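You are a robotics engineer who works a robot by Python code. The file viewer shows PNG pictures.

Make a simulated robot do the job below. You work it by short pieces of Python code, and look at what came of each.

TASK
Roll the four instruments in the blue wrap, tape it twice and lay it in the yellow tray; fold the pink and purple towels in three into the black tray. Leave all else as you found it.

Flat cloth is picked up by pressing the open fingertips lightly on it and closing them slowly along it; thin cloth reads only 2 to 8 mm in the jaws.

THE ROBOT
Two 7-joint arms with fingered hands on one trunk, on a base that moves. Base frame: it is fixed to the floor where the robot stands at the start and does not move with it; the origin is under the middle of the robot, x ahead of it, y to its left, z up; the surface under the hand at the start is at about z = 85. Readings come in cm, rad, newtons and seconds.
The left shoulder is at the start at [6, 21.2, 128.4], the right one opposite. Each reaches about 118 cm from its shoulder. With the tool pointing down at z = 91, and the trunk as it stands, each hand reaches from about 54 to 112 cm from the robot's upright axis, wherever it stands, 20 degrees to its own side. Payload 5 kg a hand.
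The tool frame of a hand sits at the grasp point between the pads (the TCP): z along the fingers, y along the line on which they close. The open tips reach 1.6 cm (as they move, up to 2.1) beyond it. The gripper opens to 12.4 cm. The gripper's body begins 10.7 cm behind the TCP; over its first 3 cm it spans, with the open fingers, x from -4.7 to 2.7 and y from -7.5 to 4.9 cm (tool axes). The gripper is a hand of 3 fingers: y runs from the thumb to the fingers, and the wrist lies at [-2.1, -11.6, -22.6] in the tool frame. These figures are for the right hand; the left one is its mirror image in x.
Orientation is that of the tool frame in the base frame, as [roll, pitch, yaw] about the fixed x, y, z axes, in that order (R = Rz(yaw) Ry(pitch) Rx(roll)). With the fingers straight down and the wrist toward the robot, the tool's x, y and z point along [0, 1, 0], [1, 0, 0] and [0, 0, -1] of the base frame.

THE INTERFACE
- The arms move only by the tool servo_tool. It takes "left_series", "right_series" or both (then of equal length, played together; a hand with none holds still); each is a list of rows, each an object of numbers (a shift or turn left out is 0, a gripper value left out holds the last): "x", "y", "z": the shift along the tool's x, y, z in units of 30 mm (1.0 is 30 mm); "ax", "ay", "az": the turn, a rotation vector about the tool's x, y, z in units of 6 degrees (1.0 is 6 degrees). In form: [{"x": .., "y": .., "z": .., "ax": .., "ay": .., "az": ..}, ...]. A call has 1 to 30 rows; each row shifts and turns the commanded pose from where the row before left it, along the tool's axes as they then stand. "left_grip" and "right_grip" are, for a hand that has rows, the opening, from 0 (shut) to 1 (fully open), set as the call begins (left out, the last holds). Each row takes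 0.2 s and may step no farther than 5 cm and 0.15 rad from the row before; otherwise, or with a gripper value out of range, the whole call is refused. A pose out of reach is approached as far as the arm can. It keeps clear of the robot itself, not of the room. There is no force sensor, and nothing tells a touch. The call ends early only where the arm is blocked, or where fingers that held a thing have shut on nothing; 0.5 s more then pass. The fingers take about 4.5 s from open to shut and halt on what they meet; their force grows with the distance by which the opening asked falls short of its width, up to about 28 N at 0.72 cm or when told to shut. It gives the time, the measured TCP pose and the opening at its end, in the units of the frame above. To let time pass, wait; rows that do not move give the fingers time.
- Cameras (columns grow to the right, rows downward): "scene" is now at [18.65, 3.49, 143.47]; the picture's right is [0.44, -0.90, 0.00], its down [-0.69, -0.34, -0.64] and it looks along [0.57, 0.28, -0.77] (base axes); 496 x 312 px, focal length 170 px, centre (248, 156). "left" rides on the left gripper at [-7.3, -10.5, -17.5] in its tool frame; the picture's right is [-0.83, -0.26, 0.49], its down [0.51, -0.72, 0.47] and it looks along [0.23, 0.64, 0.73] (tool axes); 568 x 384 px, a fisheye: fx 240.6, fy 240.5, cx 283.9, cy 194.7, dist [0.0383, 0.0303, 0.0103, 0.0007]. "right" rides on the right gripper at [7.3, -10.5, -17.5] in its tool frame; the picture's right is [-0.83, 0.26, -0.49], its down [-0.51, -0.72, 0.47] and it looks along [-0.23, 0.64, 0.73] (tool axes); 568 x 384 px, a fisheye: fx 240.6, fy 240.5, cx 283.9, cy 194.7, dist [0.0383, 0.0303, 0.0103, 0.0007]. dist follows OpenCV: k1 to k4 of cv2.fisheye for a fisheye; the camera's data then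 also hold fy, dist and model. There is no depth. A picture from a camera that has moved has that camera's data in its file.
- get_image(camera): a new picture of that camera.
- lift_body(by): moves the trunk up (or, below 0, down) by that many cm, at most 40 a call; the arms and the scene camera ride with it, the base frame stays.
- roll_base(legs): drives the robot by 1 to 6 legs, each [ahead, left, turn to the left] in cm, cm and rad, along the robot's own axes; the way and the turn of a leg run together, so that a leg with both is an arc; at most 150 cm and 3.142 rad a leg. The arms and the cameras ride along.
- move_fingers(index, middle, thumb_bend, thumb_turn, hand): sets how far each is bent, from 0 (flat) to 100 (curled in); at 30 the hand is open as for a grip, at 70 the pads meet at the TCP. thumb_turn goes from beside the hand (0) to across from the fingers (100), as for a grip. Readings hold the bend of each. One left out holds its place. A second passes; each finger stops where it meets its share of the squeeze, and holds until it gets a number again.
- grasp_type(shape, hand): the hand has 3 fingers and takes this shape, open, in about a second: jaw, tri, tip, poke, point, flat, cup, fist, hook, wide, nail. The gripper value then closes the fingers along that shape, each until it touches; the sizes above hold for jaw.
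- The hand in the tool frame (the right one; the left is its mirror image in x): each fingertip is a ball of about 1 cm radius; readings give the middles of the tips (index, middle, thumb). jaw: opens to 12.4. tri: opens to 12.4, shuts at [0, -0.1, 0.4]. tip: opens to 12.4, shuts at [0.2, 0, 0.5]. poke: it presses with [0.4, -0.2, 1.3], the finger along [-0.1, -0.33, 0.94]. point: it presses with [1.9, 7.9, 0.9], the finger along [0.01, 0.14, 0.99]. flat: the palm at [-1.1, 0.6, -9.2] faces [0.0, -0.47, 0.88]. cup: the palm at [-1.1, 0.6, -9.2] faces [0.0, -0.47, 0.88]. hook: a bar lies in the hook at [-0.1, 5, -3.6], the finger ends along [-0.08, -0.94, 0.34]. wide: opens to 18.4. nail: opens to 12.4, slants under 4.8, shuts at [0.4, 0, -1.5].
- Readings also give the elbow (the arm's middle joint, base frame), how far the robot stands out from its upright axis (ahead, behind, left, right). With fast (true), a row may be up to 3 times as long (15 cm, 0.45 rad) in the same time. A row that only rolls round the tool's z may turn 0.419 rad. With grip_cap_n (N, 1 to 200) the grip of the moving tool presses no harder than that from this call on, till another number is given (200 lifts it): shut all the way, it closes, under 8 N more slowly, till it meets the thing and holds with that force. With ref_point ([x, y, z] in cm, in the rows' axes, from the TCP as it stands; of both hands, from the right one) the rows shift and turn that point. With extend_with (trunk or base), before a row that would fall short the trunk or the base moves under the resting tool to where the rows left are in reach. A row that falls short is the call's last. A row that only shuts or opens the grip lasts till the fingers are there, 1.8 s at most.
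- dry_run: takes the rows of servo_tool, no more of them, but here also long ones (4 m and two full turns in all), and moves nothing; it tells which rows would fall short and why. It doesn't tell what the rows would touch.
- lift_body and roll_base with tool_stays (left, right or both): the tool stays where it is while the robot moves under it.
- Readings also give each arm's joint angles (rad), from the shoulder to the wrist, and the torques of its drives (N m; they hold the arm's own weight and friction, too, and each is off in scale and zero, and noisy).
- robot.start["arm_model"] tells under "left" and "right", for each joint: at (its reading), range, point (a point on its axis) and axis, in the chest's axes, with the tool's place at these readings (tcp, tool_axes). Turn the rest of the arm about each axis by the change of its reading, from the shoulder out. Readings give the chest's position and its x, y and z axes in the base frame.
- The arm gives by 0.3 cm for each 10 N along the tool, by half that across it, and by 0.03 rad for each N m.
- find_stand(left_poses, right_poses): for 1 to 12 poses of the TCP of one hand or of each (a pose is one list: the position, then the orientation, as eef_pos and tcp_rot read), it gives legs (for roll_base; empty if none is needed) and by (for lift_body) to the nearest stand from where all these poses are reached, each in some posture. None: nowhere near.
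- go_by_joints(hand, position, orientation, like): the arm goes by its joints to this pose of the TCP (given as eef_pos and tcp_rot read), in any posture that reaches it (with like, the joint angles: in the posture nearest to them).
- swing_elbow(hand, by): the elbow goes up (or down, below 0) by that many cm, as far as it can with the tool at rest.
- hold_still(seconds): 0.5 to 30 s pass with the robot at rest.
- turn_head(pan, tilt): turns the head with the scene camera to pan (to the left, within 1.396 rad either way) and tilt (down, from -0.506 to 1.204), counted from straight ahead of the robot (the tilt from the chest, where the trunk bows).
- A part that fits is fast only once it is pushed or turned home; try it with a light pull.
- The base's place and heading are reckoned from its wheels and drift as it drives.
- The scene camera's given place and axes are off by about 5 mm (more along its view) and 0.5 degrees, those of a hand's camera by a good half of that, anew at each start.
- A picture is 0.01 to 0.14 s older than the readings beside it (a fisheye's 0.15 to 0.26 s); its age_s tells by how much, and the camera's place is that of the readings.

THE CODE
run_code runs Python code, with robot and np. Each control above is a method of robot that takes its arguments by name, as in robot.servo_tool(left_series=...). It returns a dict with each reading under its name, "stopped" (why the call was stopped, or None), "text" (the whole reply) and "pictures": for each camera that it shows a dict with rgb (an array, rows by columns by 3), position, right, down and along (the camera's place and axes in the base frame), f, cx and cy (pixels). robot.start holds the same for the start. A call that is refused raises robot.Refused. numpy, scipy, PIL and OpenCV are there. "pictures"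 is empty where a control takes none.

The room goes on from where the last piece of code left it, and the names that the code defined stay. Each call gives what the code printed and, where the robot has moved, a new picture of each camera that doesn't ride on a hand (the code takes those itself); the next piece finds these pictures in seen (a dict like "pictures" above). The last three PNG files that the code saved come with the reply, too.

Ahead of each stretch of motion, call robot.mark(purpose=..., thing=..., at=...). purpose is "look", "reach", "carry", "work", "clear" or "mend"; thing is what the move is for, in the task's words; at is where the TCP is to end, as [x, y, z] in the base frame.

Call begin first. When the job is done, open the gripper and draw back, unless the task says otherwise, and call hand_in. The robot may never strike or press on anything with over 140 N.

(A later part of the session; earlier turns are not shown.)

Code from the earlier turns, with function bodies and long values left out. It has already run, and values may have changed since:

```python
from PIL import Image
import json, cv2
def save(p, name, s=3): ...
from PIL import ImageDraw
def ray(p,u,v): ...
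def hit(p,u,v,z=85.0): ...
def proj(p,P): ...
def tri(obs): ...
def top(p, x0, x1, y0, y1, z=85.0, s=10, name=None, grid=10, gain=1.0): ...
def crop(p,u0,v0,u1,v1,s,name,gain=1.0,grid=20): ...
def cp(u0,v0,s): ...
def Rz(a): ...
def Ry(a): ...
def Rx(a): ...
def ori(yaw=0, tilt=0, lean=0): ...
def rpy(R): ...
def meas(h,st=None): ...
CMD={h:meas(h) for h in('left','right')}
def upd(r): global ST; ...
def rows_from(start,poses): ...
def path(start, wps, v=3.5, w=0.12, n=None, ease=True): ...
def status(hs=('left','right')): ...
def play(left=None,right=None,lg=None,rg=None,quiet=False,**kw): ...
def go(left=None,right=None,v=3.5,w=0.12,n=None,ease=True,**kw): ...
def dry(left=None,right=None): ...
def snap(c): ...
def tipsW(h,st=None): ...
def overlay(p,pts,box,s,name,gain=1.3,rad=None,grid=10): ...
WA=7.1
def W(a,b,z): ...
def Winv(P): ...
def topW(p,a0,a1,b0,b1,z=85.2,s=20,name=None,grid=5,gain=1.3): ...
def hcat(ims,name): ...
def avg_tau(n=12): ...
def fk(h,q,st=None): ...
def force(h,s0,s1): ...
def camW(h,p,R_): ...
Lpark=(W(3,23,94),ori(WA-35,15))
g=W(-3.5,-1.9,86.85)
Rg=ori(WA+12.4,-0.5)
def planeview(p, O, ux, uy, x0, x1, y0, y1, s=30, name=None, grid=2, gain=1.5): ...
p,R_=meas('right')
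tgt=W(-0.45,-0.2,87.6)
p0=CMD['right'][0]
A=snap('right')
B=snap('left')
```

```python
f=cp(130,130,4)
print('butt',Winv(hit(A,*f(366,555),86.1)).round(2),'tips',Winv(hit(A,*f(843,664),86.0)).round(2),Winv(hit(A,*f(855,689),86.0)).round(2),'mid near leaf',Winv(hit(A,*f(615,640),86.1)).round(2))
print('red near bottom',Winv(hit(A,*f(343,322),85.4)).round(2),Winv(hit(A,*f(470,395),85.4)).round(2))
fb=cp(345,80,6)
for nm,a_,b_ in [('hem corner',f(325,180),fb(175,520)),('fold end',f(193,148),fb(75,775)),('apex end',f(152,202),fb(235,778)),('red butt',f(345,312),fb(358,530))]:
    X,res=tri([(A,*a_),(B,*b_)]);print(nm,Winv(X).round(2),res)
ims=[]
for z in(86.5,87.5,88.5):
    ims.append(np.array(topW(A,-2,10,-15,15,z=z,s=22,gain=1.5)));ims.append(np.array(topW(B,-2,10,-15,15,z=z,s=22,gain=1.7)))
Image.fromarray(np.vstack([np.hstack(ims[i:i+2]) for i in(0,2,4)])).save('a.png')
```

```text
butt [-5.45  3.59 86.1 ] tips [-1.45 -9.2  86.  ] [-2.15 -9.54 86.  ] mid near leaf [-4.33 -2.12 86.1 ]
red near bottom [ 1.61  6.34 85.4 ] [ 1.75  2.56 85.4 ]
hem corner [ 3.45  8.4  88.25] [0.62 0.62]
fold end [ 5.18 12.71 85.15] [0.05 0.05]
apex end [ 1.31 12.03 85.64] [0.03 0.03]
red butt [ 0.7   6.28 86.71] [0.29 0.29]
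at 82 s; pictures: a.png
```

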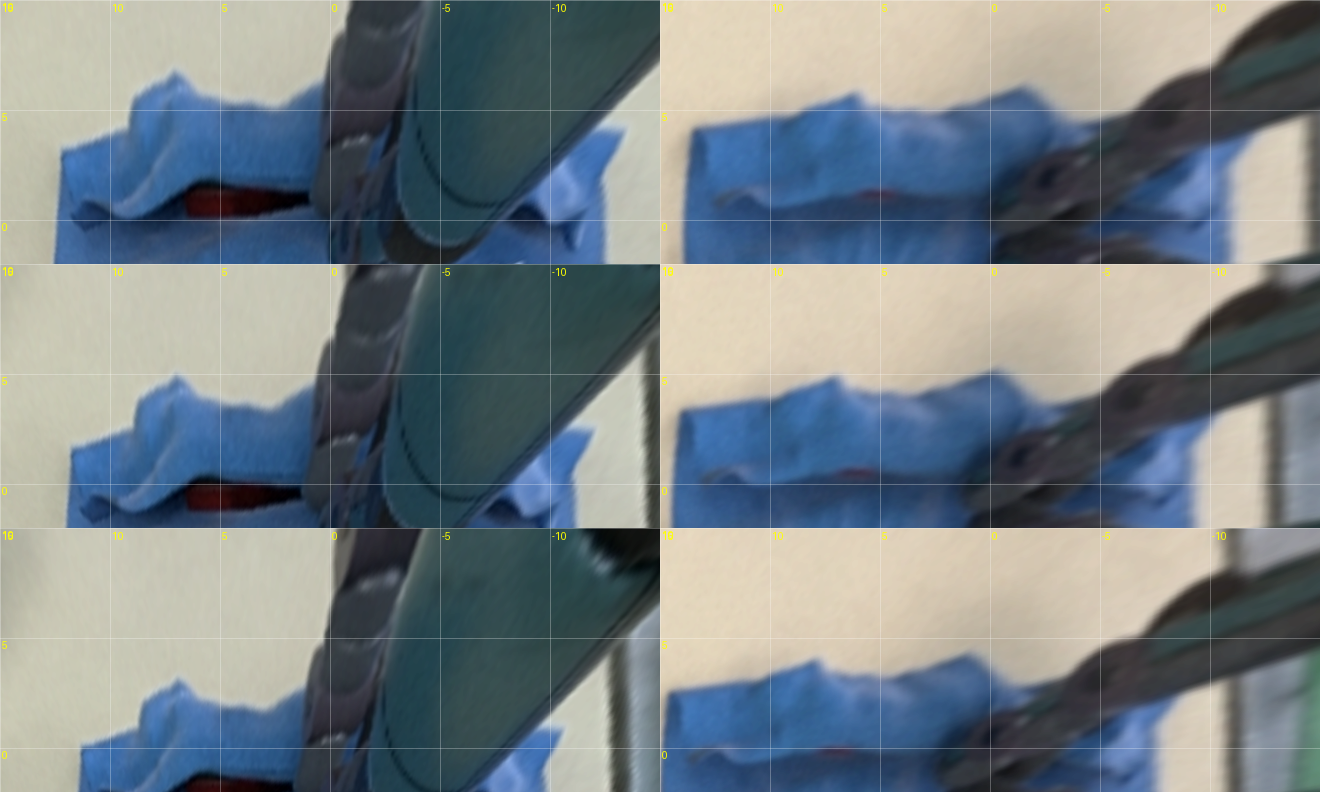

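```python
def at_tip(P,R_,tip): return (np.asarray(P,float)-R_@np.asarray(tip,float),R_)
TH=(0,-3.6,0.35);Rp=ori(WA+4,25)
robot.mark(purpose='mend',thing='tweezers',at=list(at_tip(W(-0.7,0.2,86.42),Rp,TH)[0].round(1)))
go(right=[at_tip(W(-5.2,-1,88.2),Rp,TH),at_tip(W(-6.5,-1.1,87.8),Rp,TH),at_tip(W(-6.5,-1.1,86.45),Rp,TH)],n=9,rg=0.40,quiet=True)
go(right=[at_tip(W(-0.8,0.2,86.42),Rp,TH)],v=1.0)
print(Winv(tipsW('right')).round(2))
A=snap('right');B=snap('left')
crop(A,130,130,400,350,4,'a.png',1.5,20);crop(B,345,80,535,270,6,'b.png',1.7,10)
```

```text
right t 86.4 pos [70.26 -8.28 88.3 ] err [0.02 0.02 0.04] rot err [ 0.1  0.3 -0.1] w 4.8 tips [[0.93, 3.37, 0.5], [-1.63, 3.35, 0.55], [0.04, -3.54, 0.43]] 
   q [1.532, 0.857, -1.635, 2.11, 0.005, -1.082, 1.524] tau [35.5, 5.07, 16.61, 9.07, -2.36, 0.02, 0.32] elbow [36.69, -54.99, 113.58] bend [54.0, 54.0, 55.0, 100.0]
[[ 5.53  1.58 89.26]
 [ 5.71 -0.97 89.2 ]
 [-0.7   0.28 86.43]]
at 86 s; pictures: scene, a.png, b.png
```

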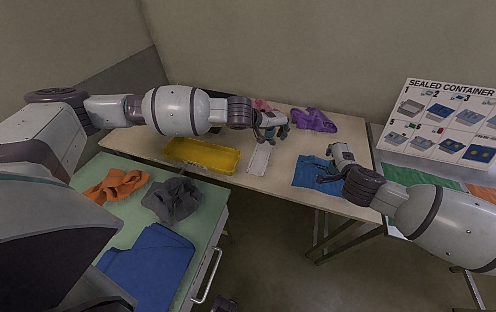

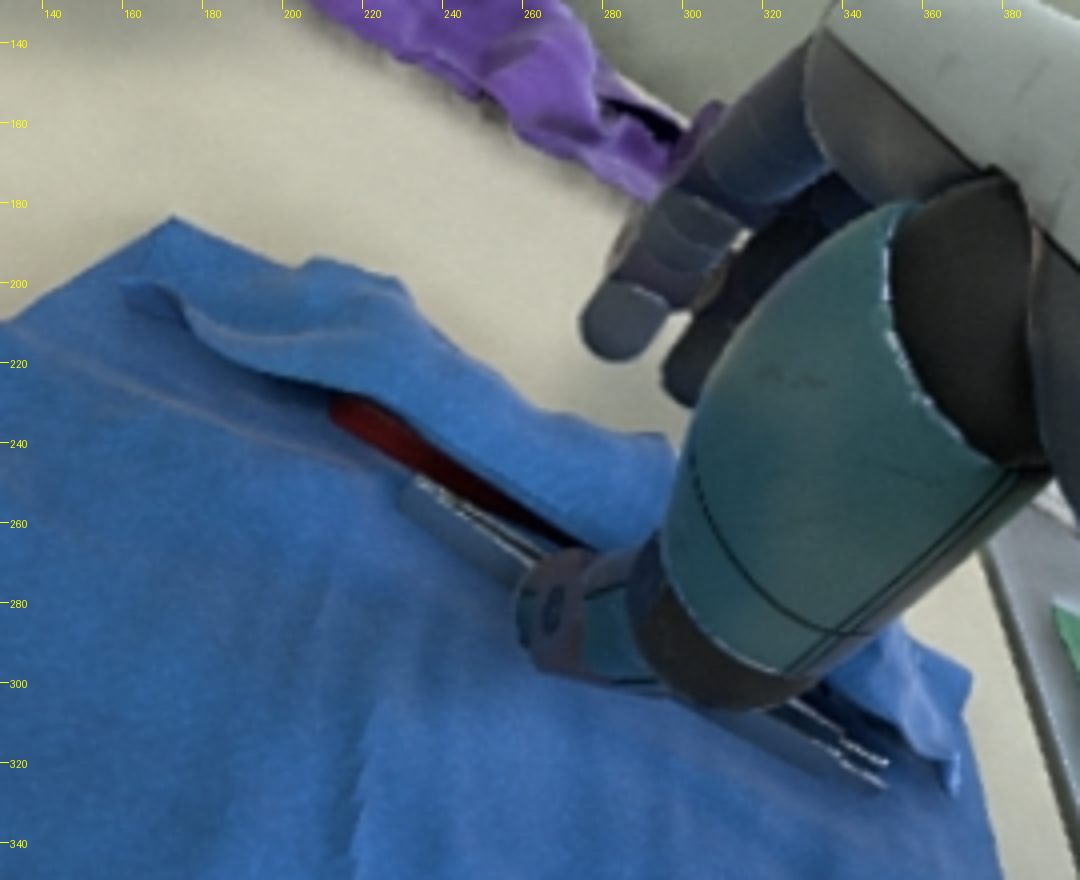

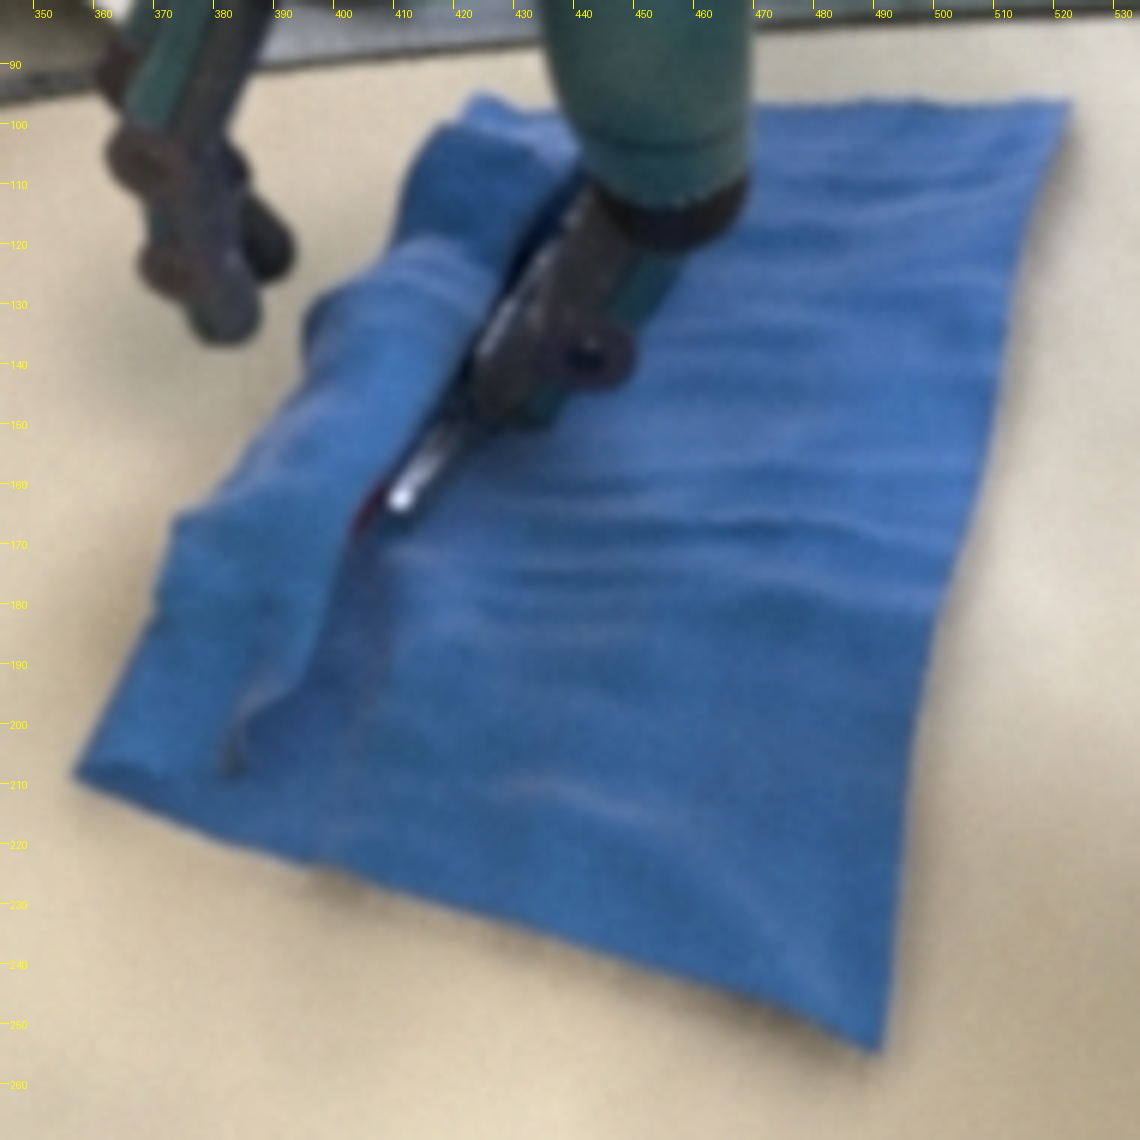

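```python
FI=(-0.35,3.36,0.52);Rs=ori(WA,-12)
robot.mark(purpose='work',thing='blue wrap',at=list(at_tip(W(-3,-0.2,86.6),Rs,FI)[0].round(1)))
go(right=[at_tip(W(5.6,0.1,91),ori(WA+2,16),FI),at_tip(W(7.2,-0.2,89.2),ori(WA,-6),FI),at_tip(W(7.0,-0.2,86.8),Rs,FI)],v=1.6,quiet=True)
B0=snap('left')
go(right=[at_tip(W(6.0,-0.2,86.8),Rs,FI),at_tip(W(5.1,-0.2,87.3),Rs,FI),at_tip(W(3.9,-0.2,88.05),Rs,FI)],v=0.8)
A=snap('right');B=snap('left')
crop(B0,345,80,535,270,5,'c.png',1.7,10)
crop(A,130,100,400,320,4,'a.png',1.5,20);crop(B,345,80,535,270,6,'b.png',1.7,10)
```

```text
right t 90.1 pos [68.72 -8.75 89.26] err [0.02 0.01 0.  ] rot err [ 0.2  0.  -0. ] w 4.8 tips [[0.93, 3.37, 0.5], [-1.63, 3.35, 0.55], [0.04, -3.54, 0.43]] 
   q [1.766, 0.744, -1.63, 1.911, 0.96, -1.237, 1.159] tau [42.62, 0.79, 18.29, 3.29, -1.09, 0.41, 0.25] elbow [42.81, -50.91, 120.38] bend [54.0, 54.0, 55.0, 100.0]
at 90 s; pictures: scene, c.png, a.png, b.png
```

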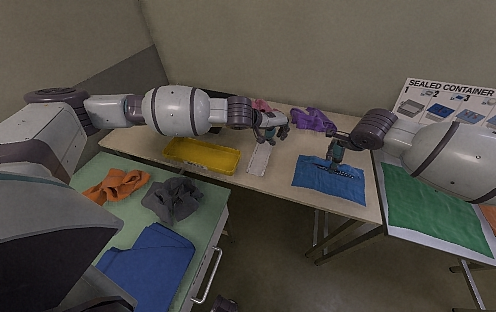

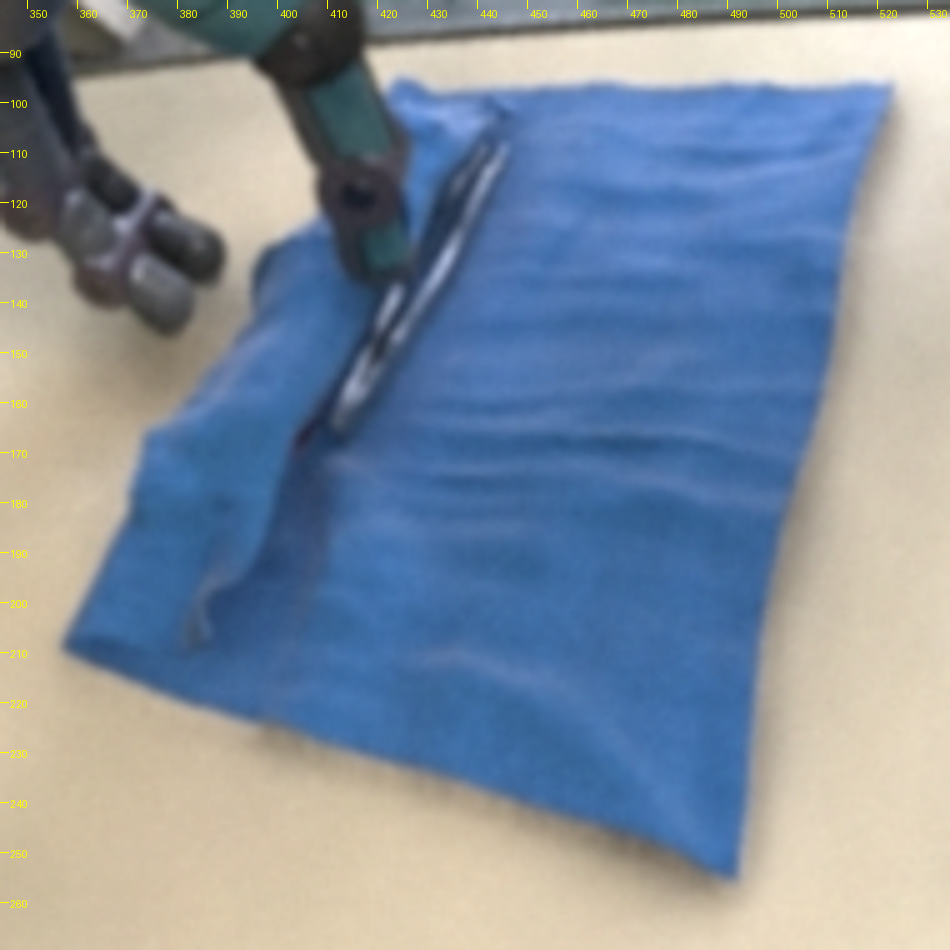

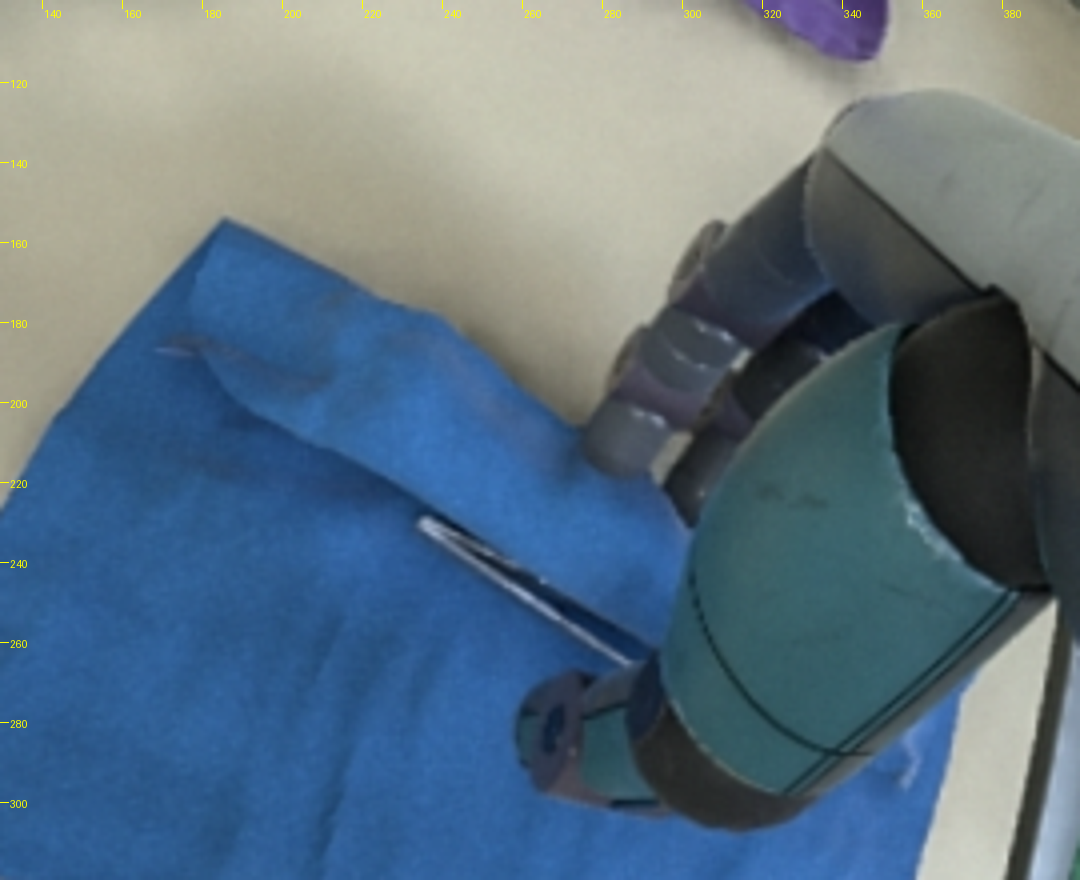

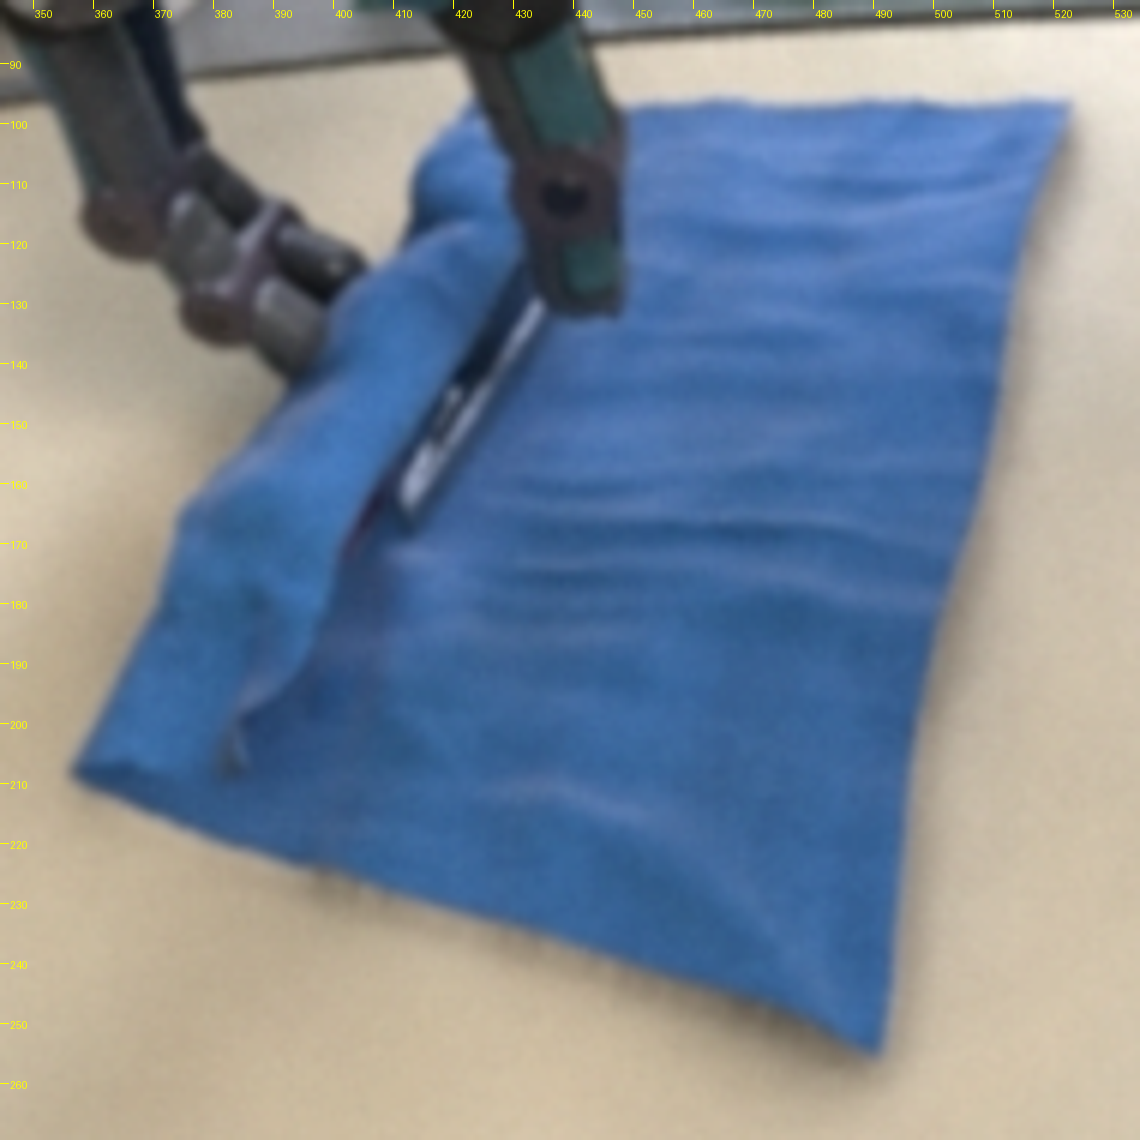

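```python
go(right=[at_tip(W(2.4,-0.2,88.2),Rs,FI),at_tip(W(0.6,-0.2,87.9),Rs,FI)],v=0.9)
A=snap('right');B=snap('left')
crop(A,130,100,400,320,4,'a.png',1.5,20);crop(B,345,80,535,270,6,'b.png',1.7,10)
```

```text
right t 91.5 pos [65.49 -9.2  89.17] err [ 0.07 -0.03  0.06] rot err [ 0.2  0.  -0. ] w 4.81 tips [[0.93, 3.37, 0.5], [-1.63, 3.35, 0.55], [0.04, -3.54, 0.43]] 
   q [1.749, 0.782, -1.627, 1.998, 0.927, -1.264, 1.204] tau [40.48, 0.9, 18.65, 3.46, -0.99, 0.34, 0.23] elbow [41.59, -52.31, 119.97] bend [54.0, 54.0, 55.0, 100.0]
at 92 s; pictures: scene, a.png, b.png
```

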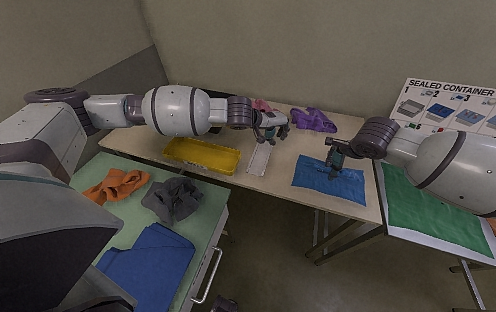

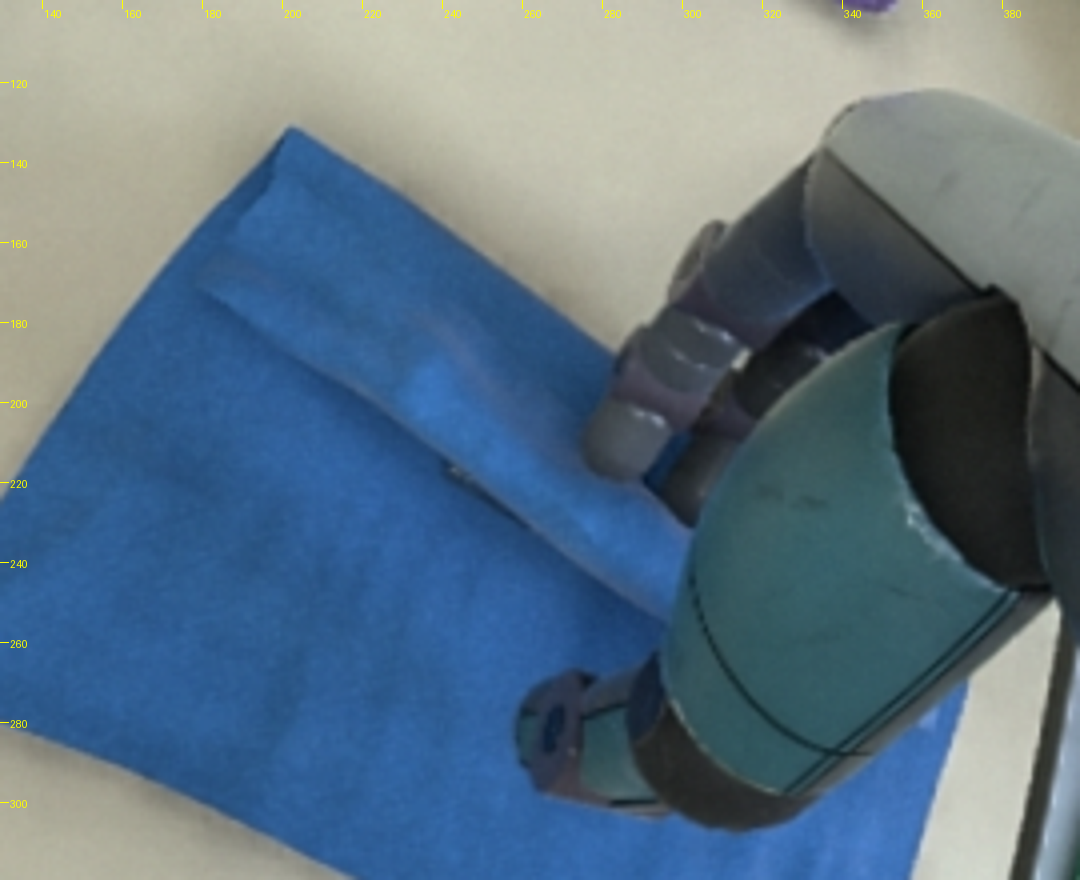

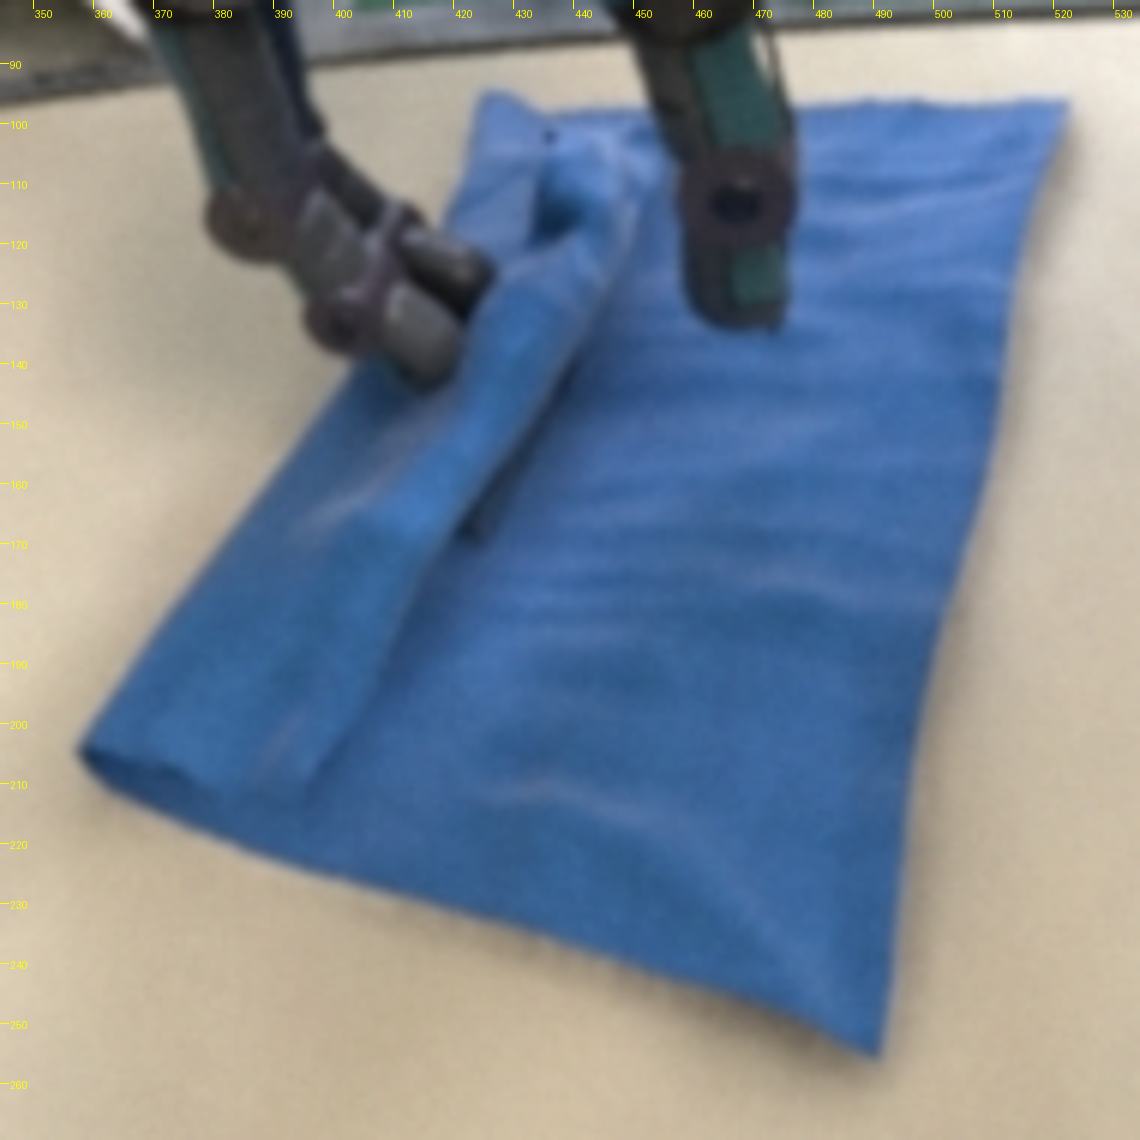

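```python
go(right=[at_tip(W(-1.2,-0.2,87.45),Rs,FI),at_tip(W(-3.0,-0.2,86.8),Rs,FI),at_tip(W(-4.5,-0.2,86.7),Rs,FI)],v=1.0)
A=snap('right');B=snap('left')
crop(A,130,70,400,320,4,'a.png',1.5,20);crop(B,345,80,535,270,6,'b.png',1.7,10)
```

```text
right t 93.9 pos [60.43 -9.77 88.14] err [0.07 0.03 0.23] rot err [ 0.1 -0.3 -0. ] w 4.95 tips [[0.78, 3.49, 0.5], [-1.63, 3.29, 0.44], [0.04, -3.54, 0.43]] 
   q [1.724, 0.833, -1.648, 2.124, 0.862, -1.292, 1.283] tau [35.14, 3.35, 15.36, 5.12, -0.25, 0.05, 0.21] elbow [39.69, -54.1, 119.29] bend [54.0, 55.0, 54.0, 100.0]
at 95 s; pictures: scene, a.png, b.png
```

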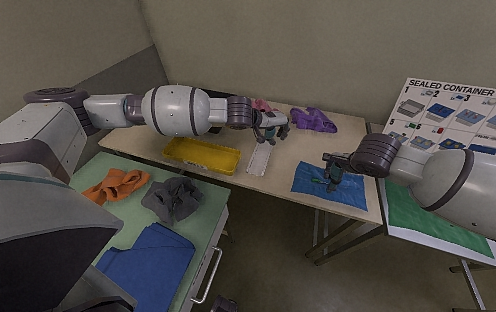

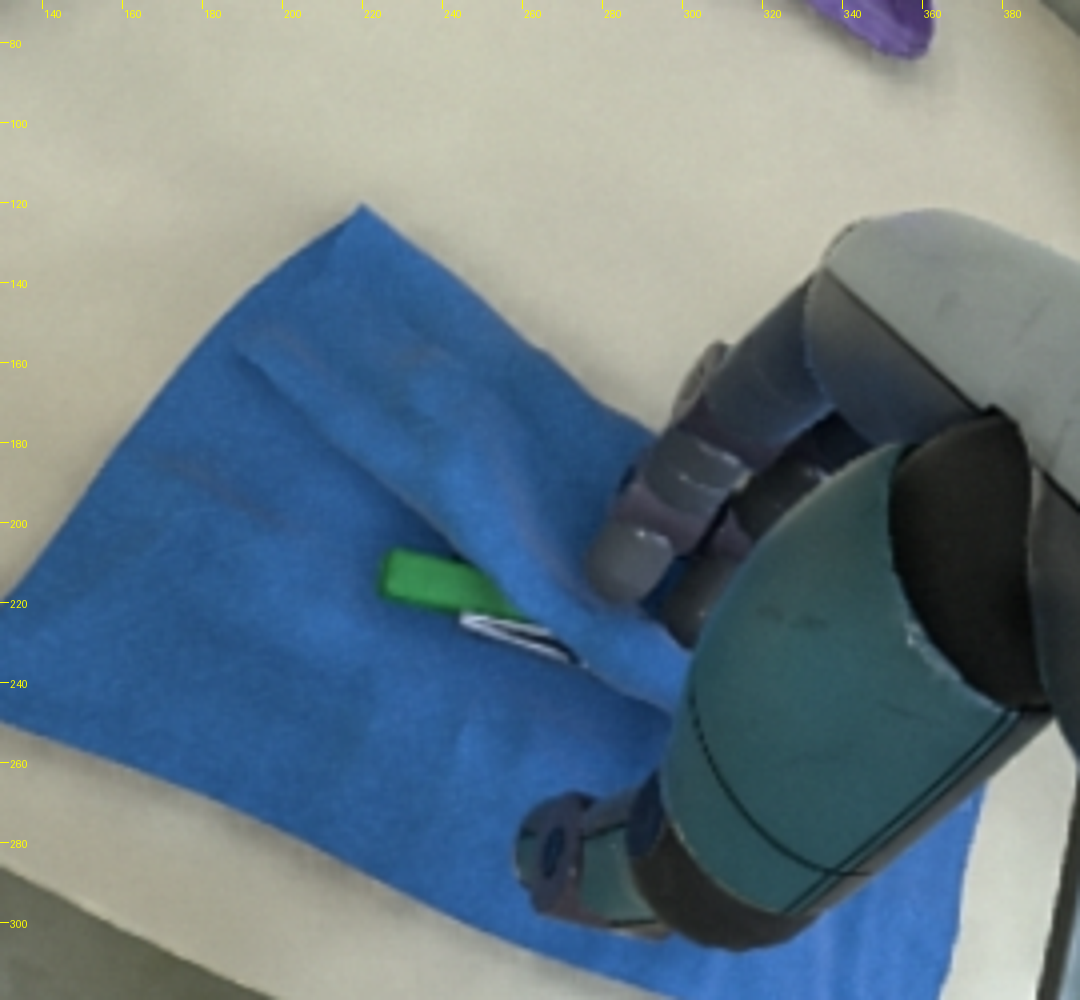

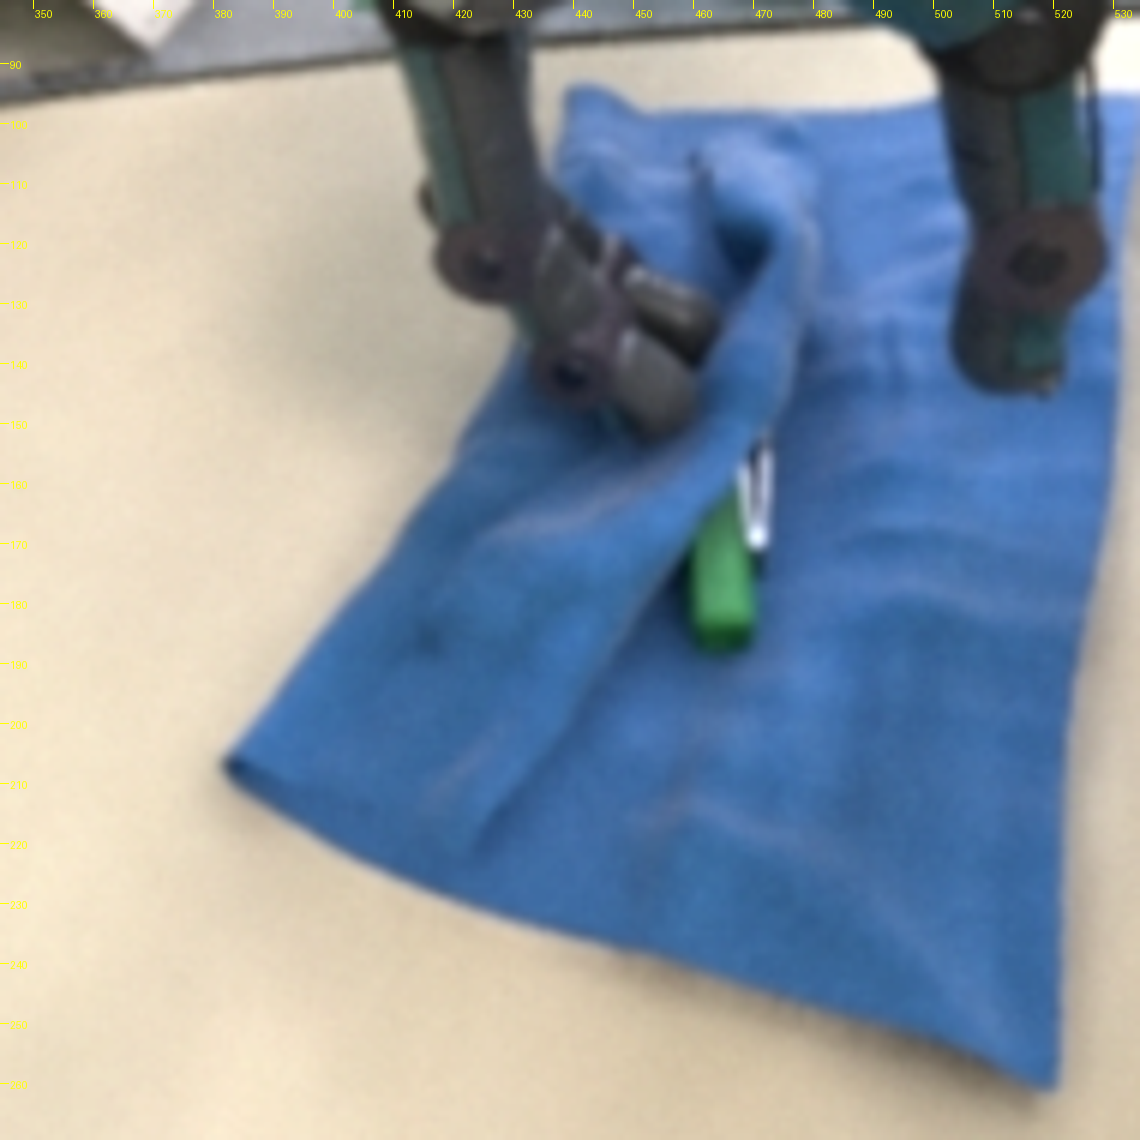

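```python
robot.mark(purpose='mend',thing='blue wrap',at=list(W(-3,-4,93).round(1)))
p0=CMD['right'][0]
go(right=[(p0+[0.3,0,2],Rs),(W(-3,-4,93),ori(WA,-5))],v=2.0)
A=snap('right');B=snap('left')
crop(A,60,100,400,384,4,'a.png',1.5,20);crop(B,345,80,545,280,6,'b.png',1.7,10)
hcat([topW(A,-20,8,-18,18,z=85.8),topW(B,-20,8,-18,18,z=85.8)],'c.png')
```

```text
right t 96.7 pos [ 65.58 -13.39  93.04] err [ 0.06 -0.05  0.04] rot err [-0.   0.1  0. ] w 4.97 tips [[0.91, 3.35, 0.51], [-1.57, 3.5, 0.46], [0.04, -3.54, 0.43]] 
   q [1.787, 0.904, -1.621, 2.105, 0.848, -1.229, 1.211] tau [36.32, 1.19, 19.07, 3.04, -1.31, 0.48, 0.24] elbow [37.81, -56.5, 122.11] bend [54.0, 54.0, 54.0, 100.0]
at 97 s; pictures: scene, a.png, b.png, c.png
```

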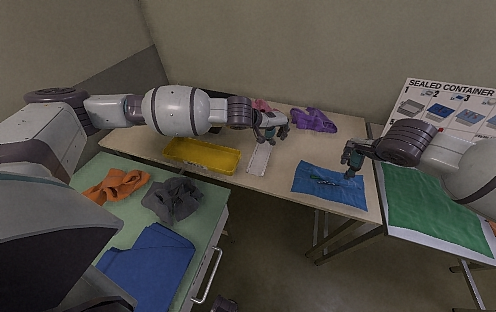

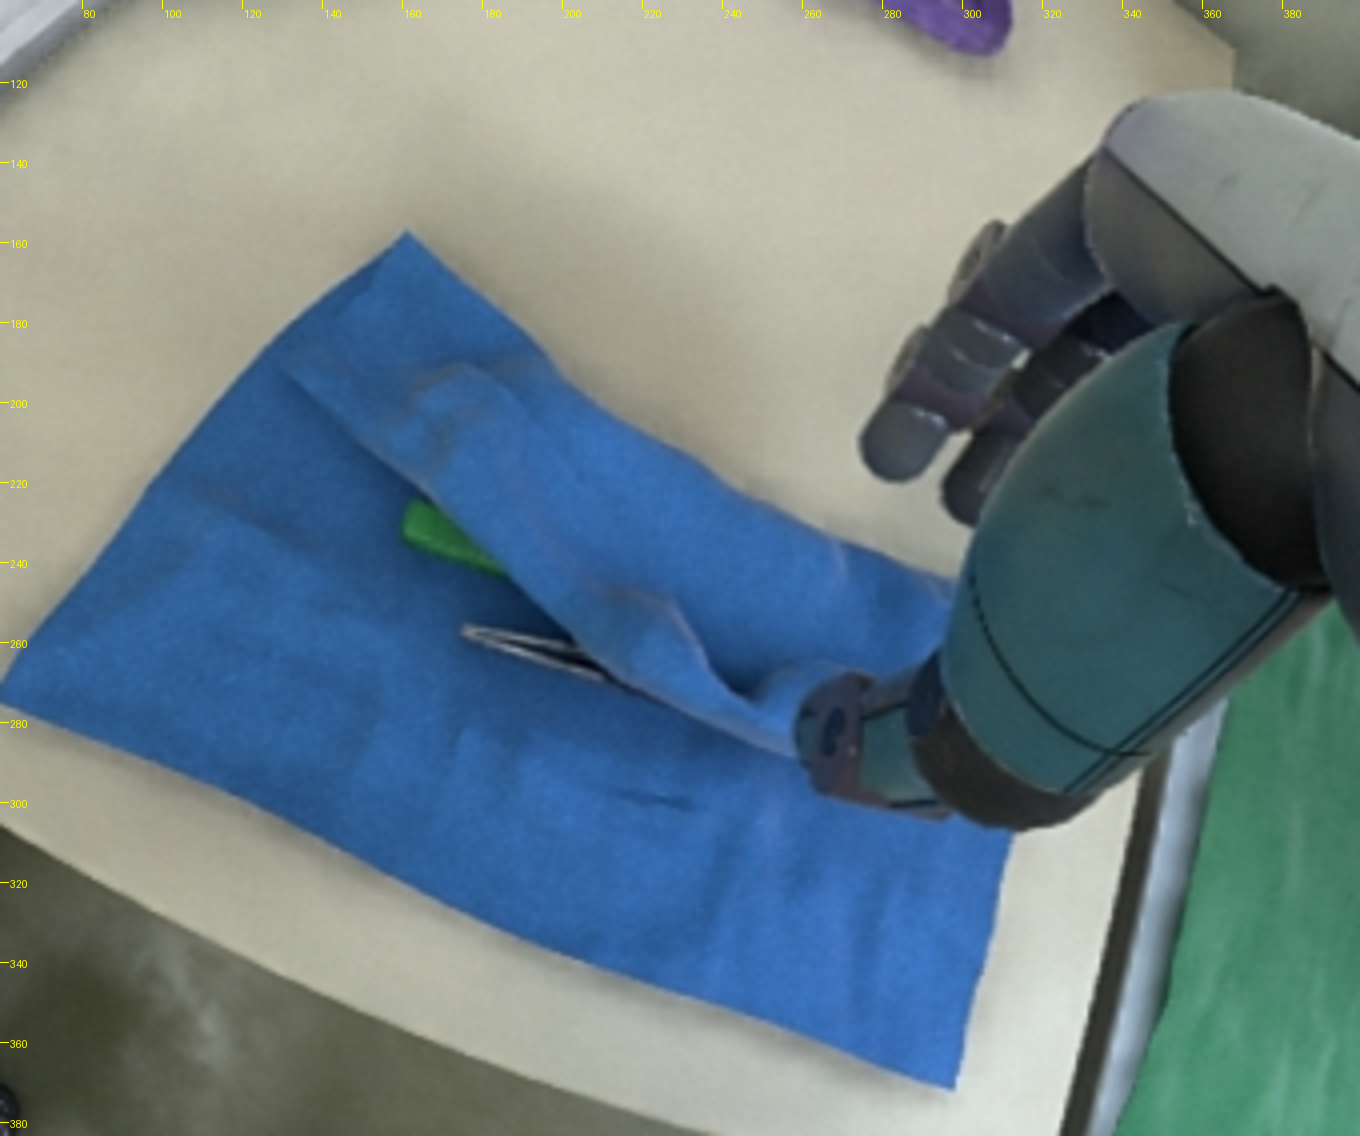

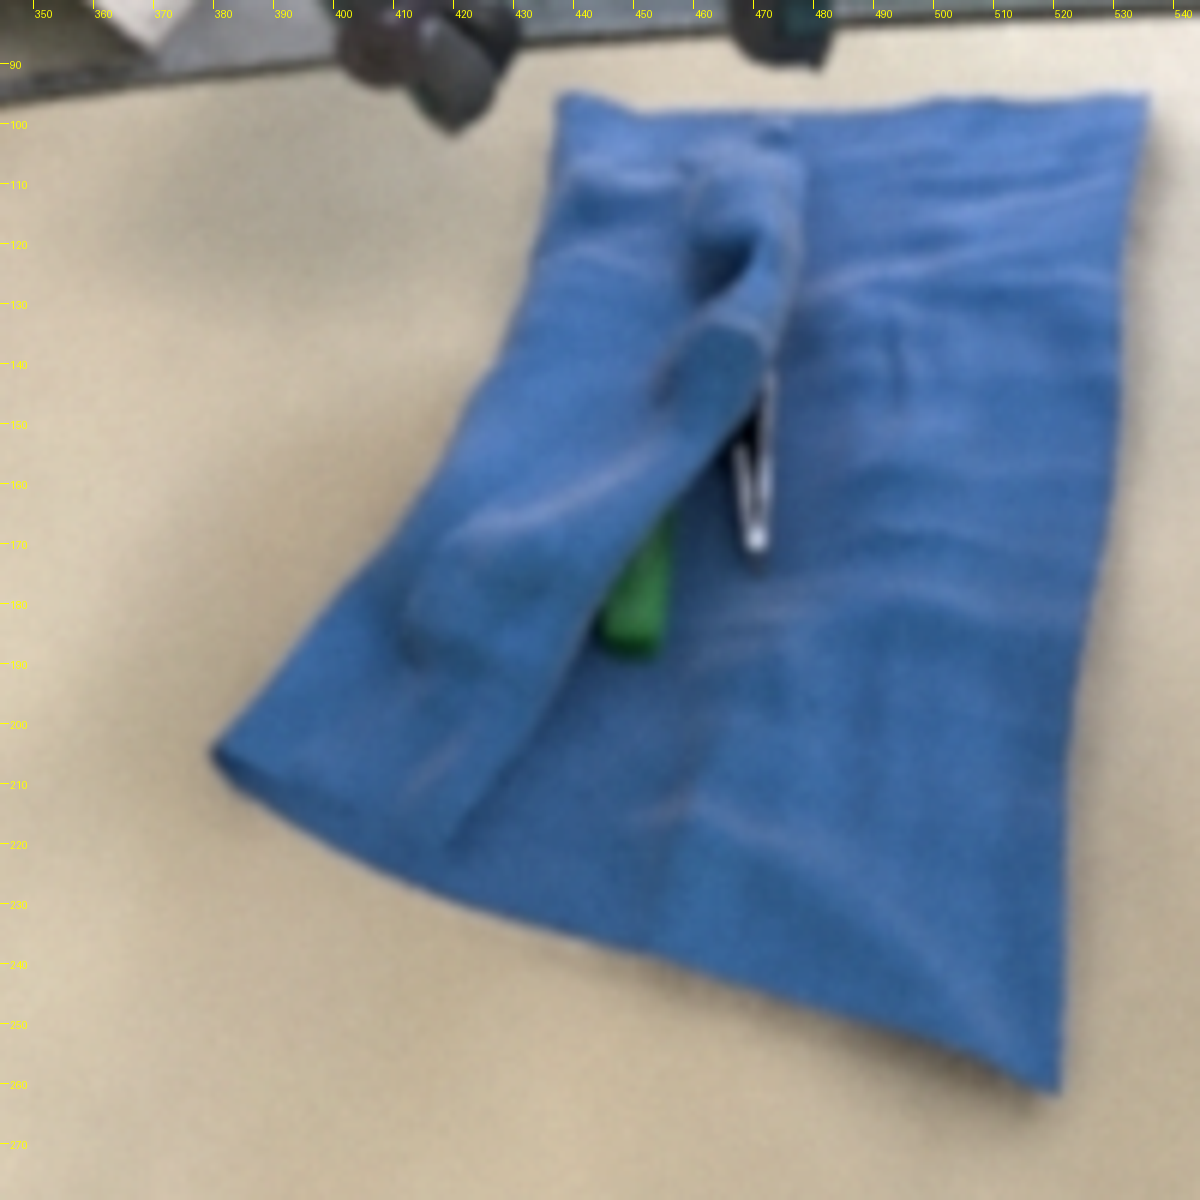

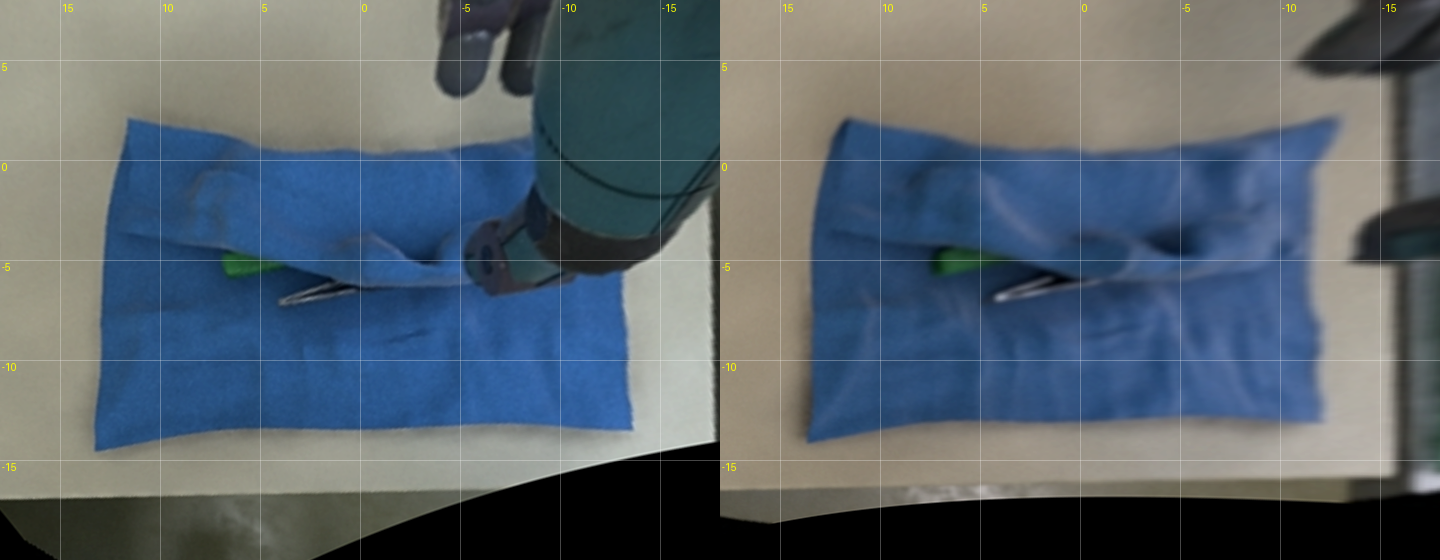

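```python
TH=(0,-3.55,0.4);Rp=ori(WA+3,22)
robot.mark(purpose='mend',thing='instruments',at=list(at_tip(W(-4,1.6,86.42),Rp,TH)[0].round(1)))
go(right=[at_tip(W(-9.3,1.5,89),ori(WA+2,17),TH),at_tip(W(-9.2,2.0,86.5),Rp,TH)],v=2.0,quiet=True)
go(right=[at_tip(W(-3.5,1.6,86.42),Rp,TH)],v=0.9)
A=snap('right');B=snap('left')
crop(A,100,130,400,384,4,'a.png',1.5,20);crop(B,345,80,545,280,6,'b.png',1.7,10)
hcat([topW(A,-20,10,-18,18,z=85.8),topW(B,-20,10,-18,18,z=85.8)],'c.png')
```

```text
right t 100.8 pos [67.44 -7.31 88.2 ] err [ 0.02 -0.02  0.08] rot err [-0.2  0.1  0.1] w 4.97 tips [[0.91, 3.35, 0.51], [-1.57, 3.5, 0.46], [0.04, -3.54, 0.43]] 
   q [1.58, 0.841, -1.695, 2.162, 0.054, -1.164, 1.545] tau [35.97, 3.14, 17.56, 7.35, -2.09, 0.37, 0.42] elbow [37.78, -54.39, 114.7] bend [54.0, 54.0, 54.0, 100.0]
at 102 s; pictures: scene, a.png, b.png, c.png
```

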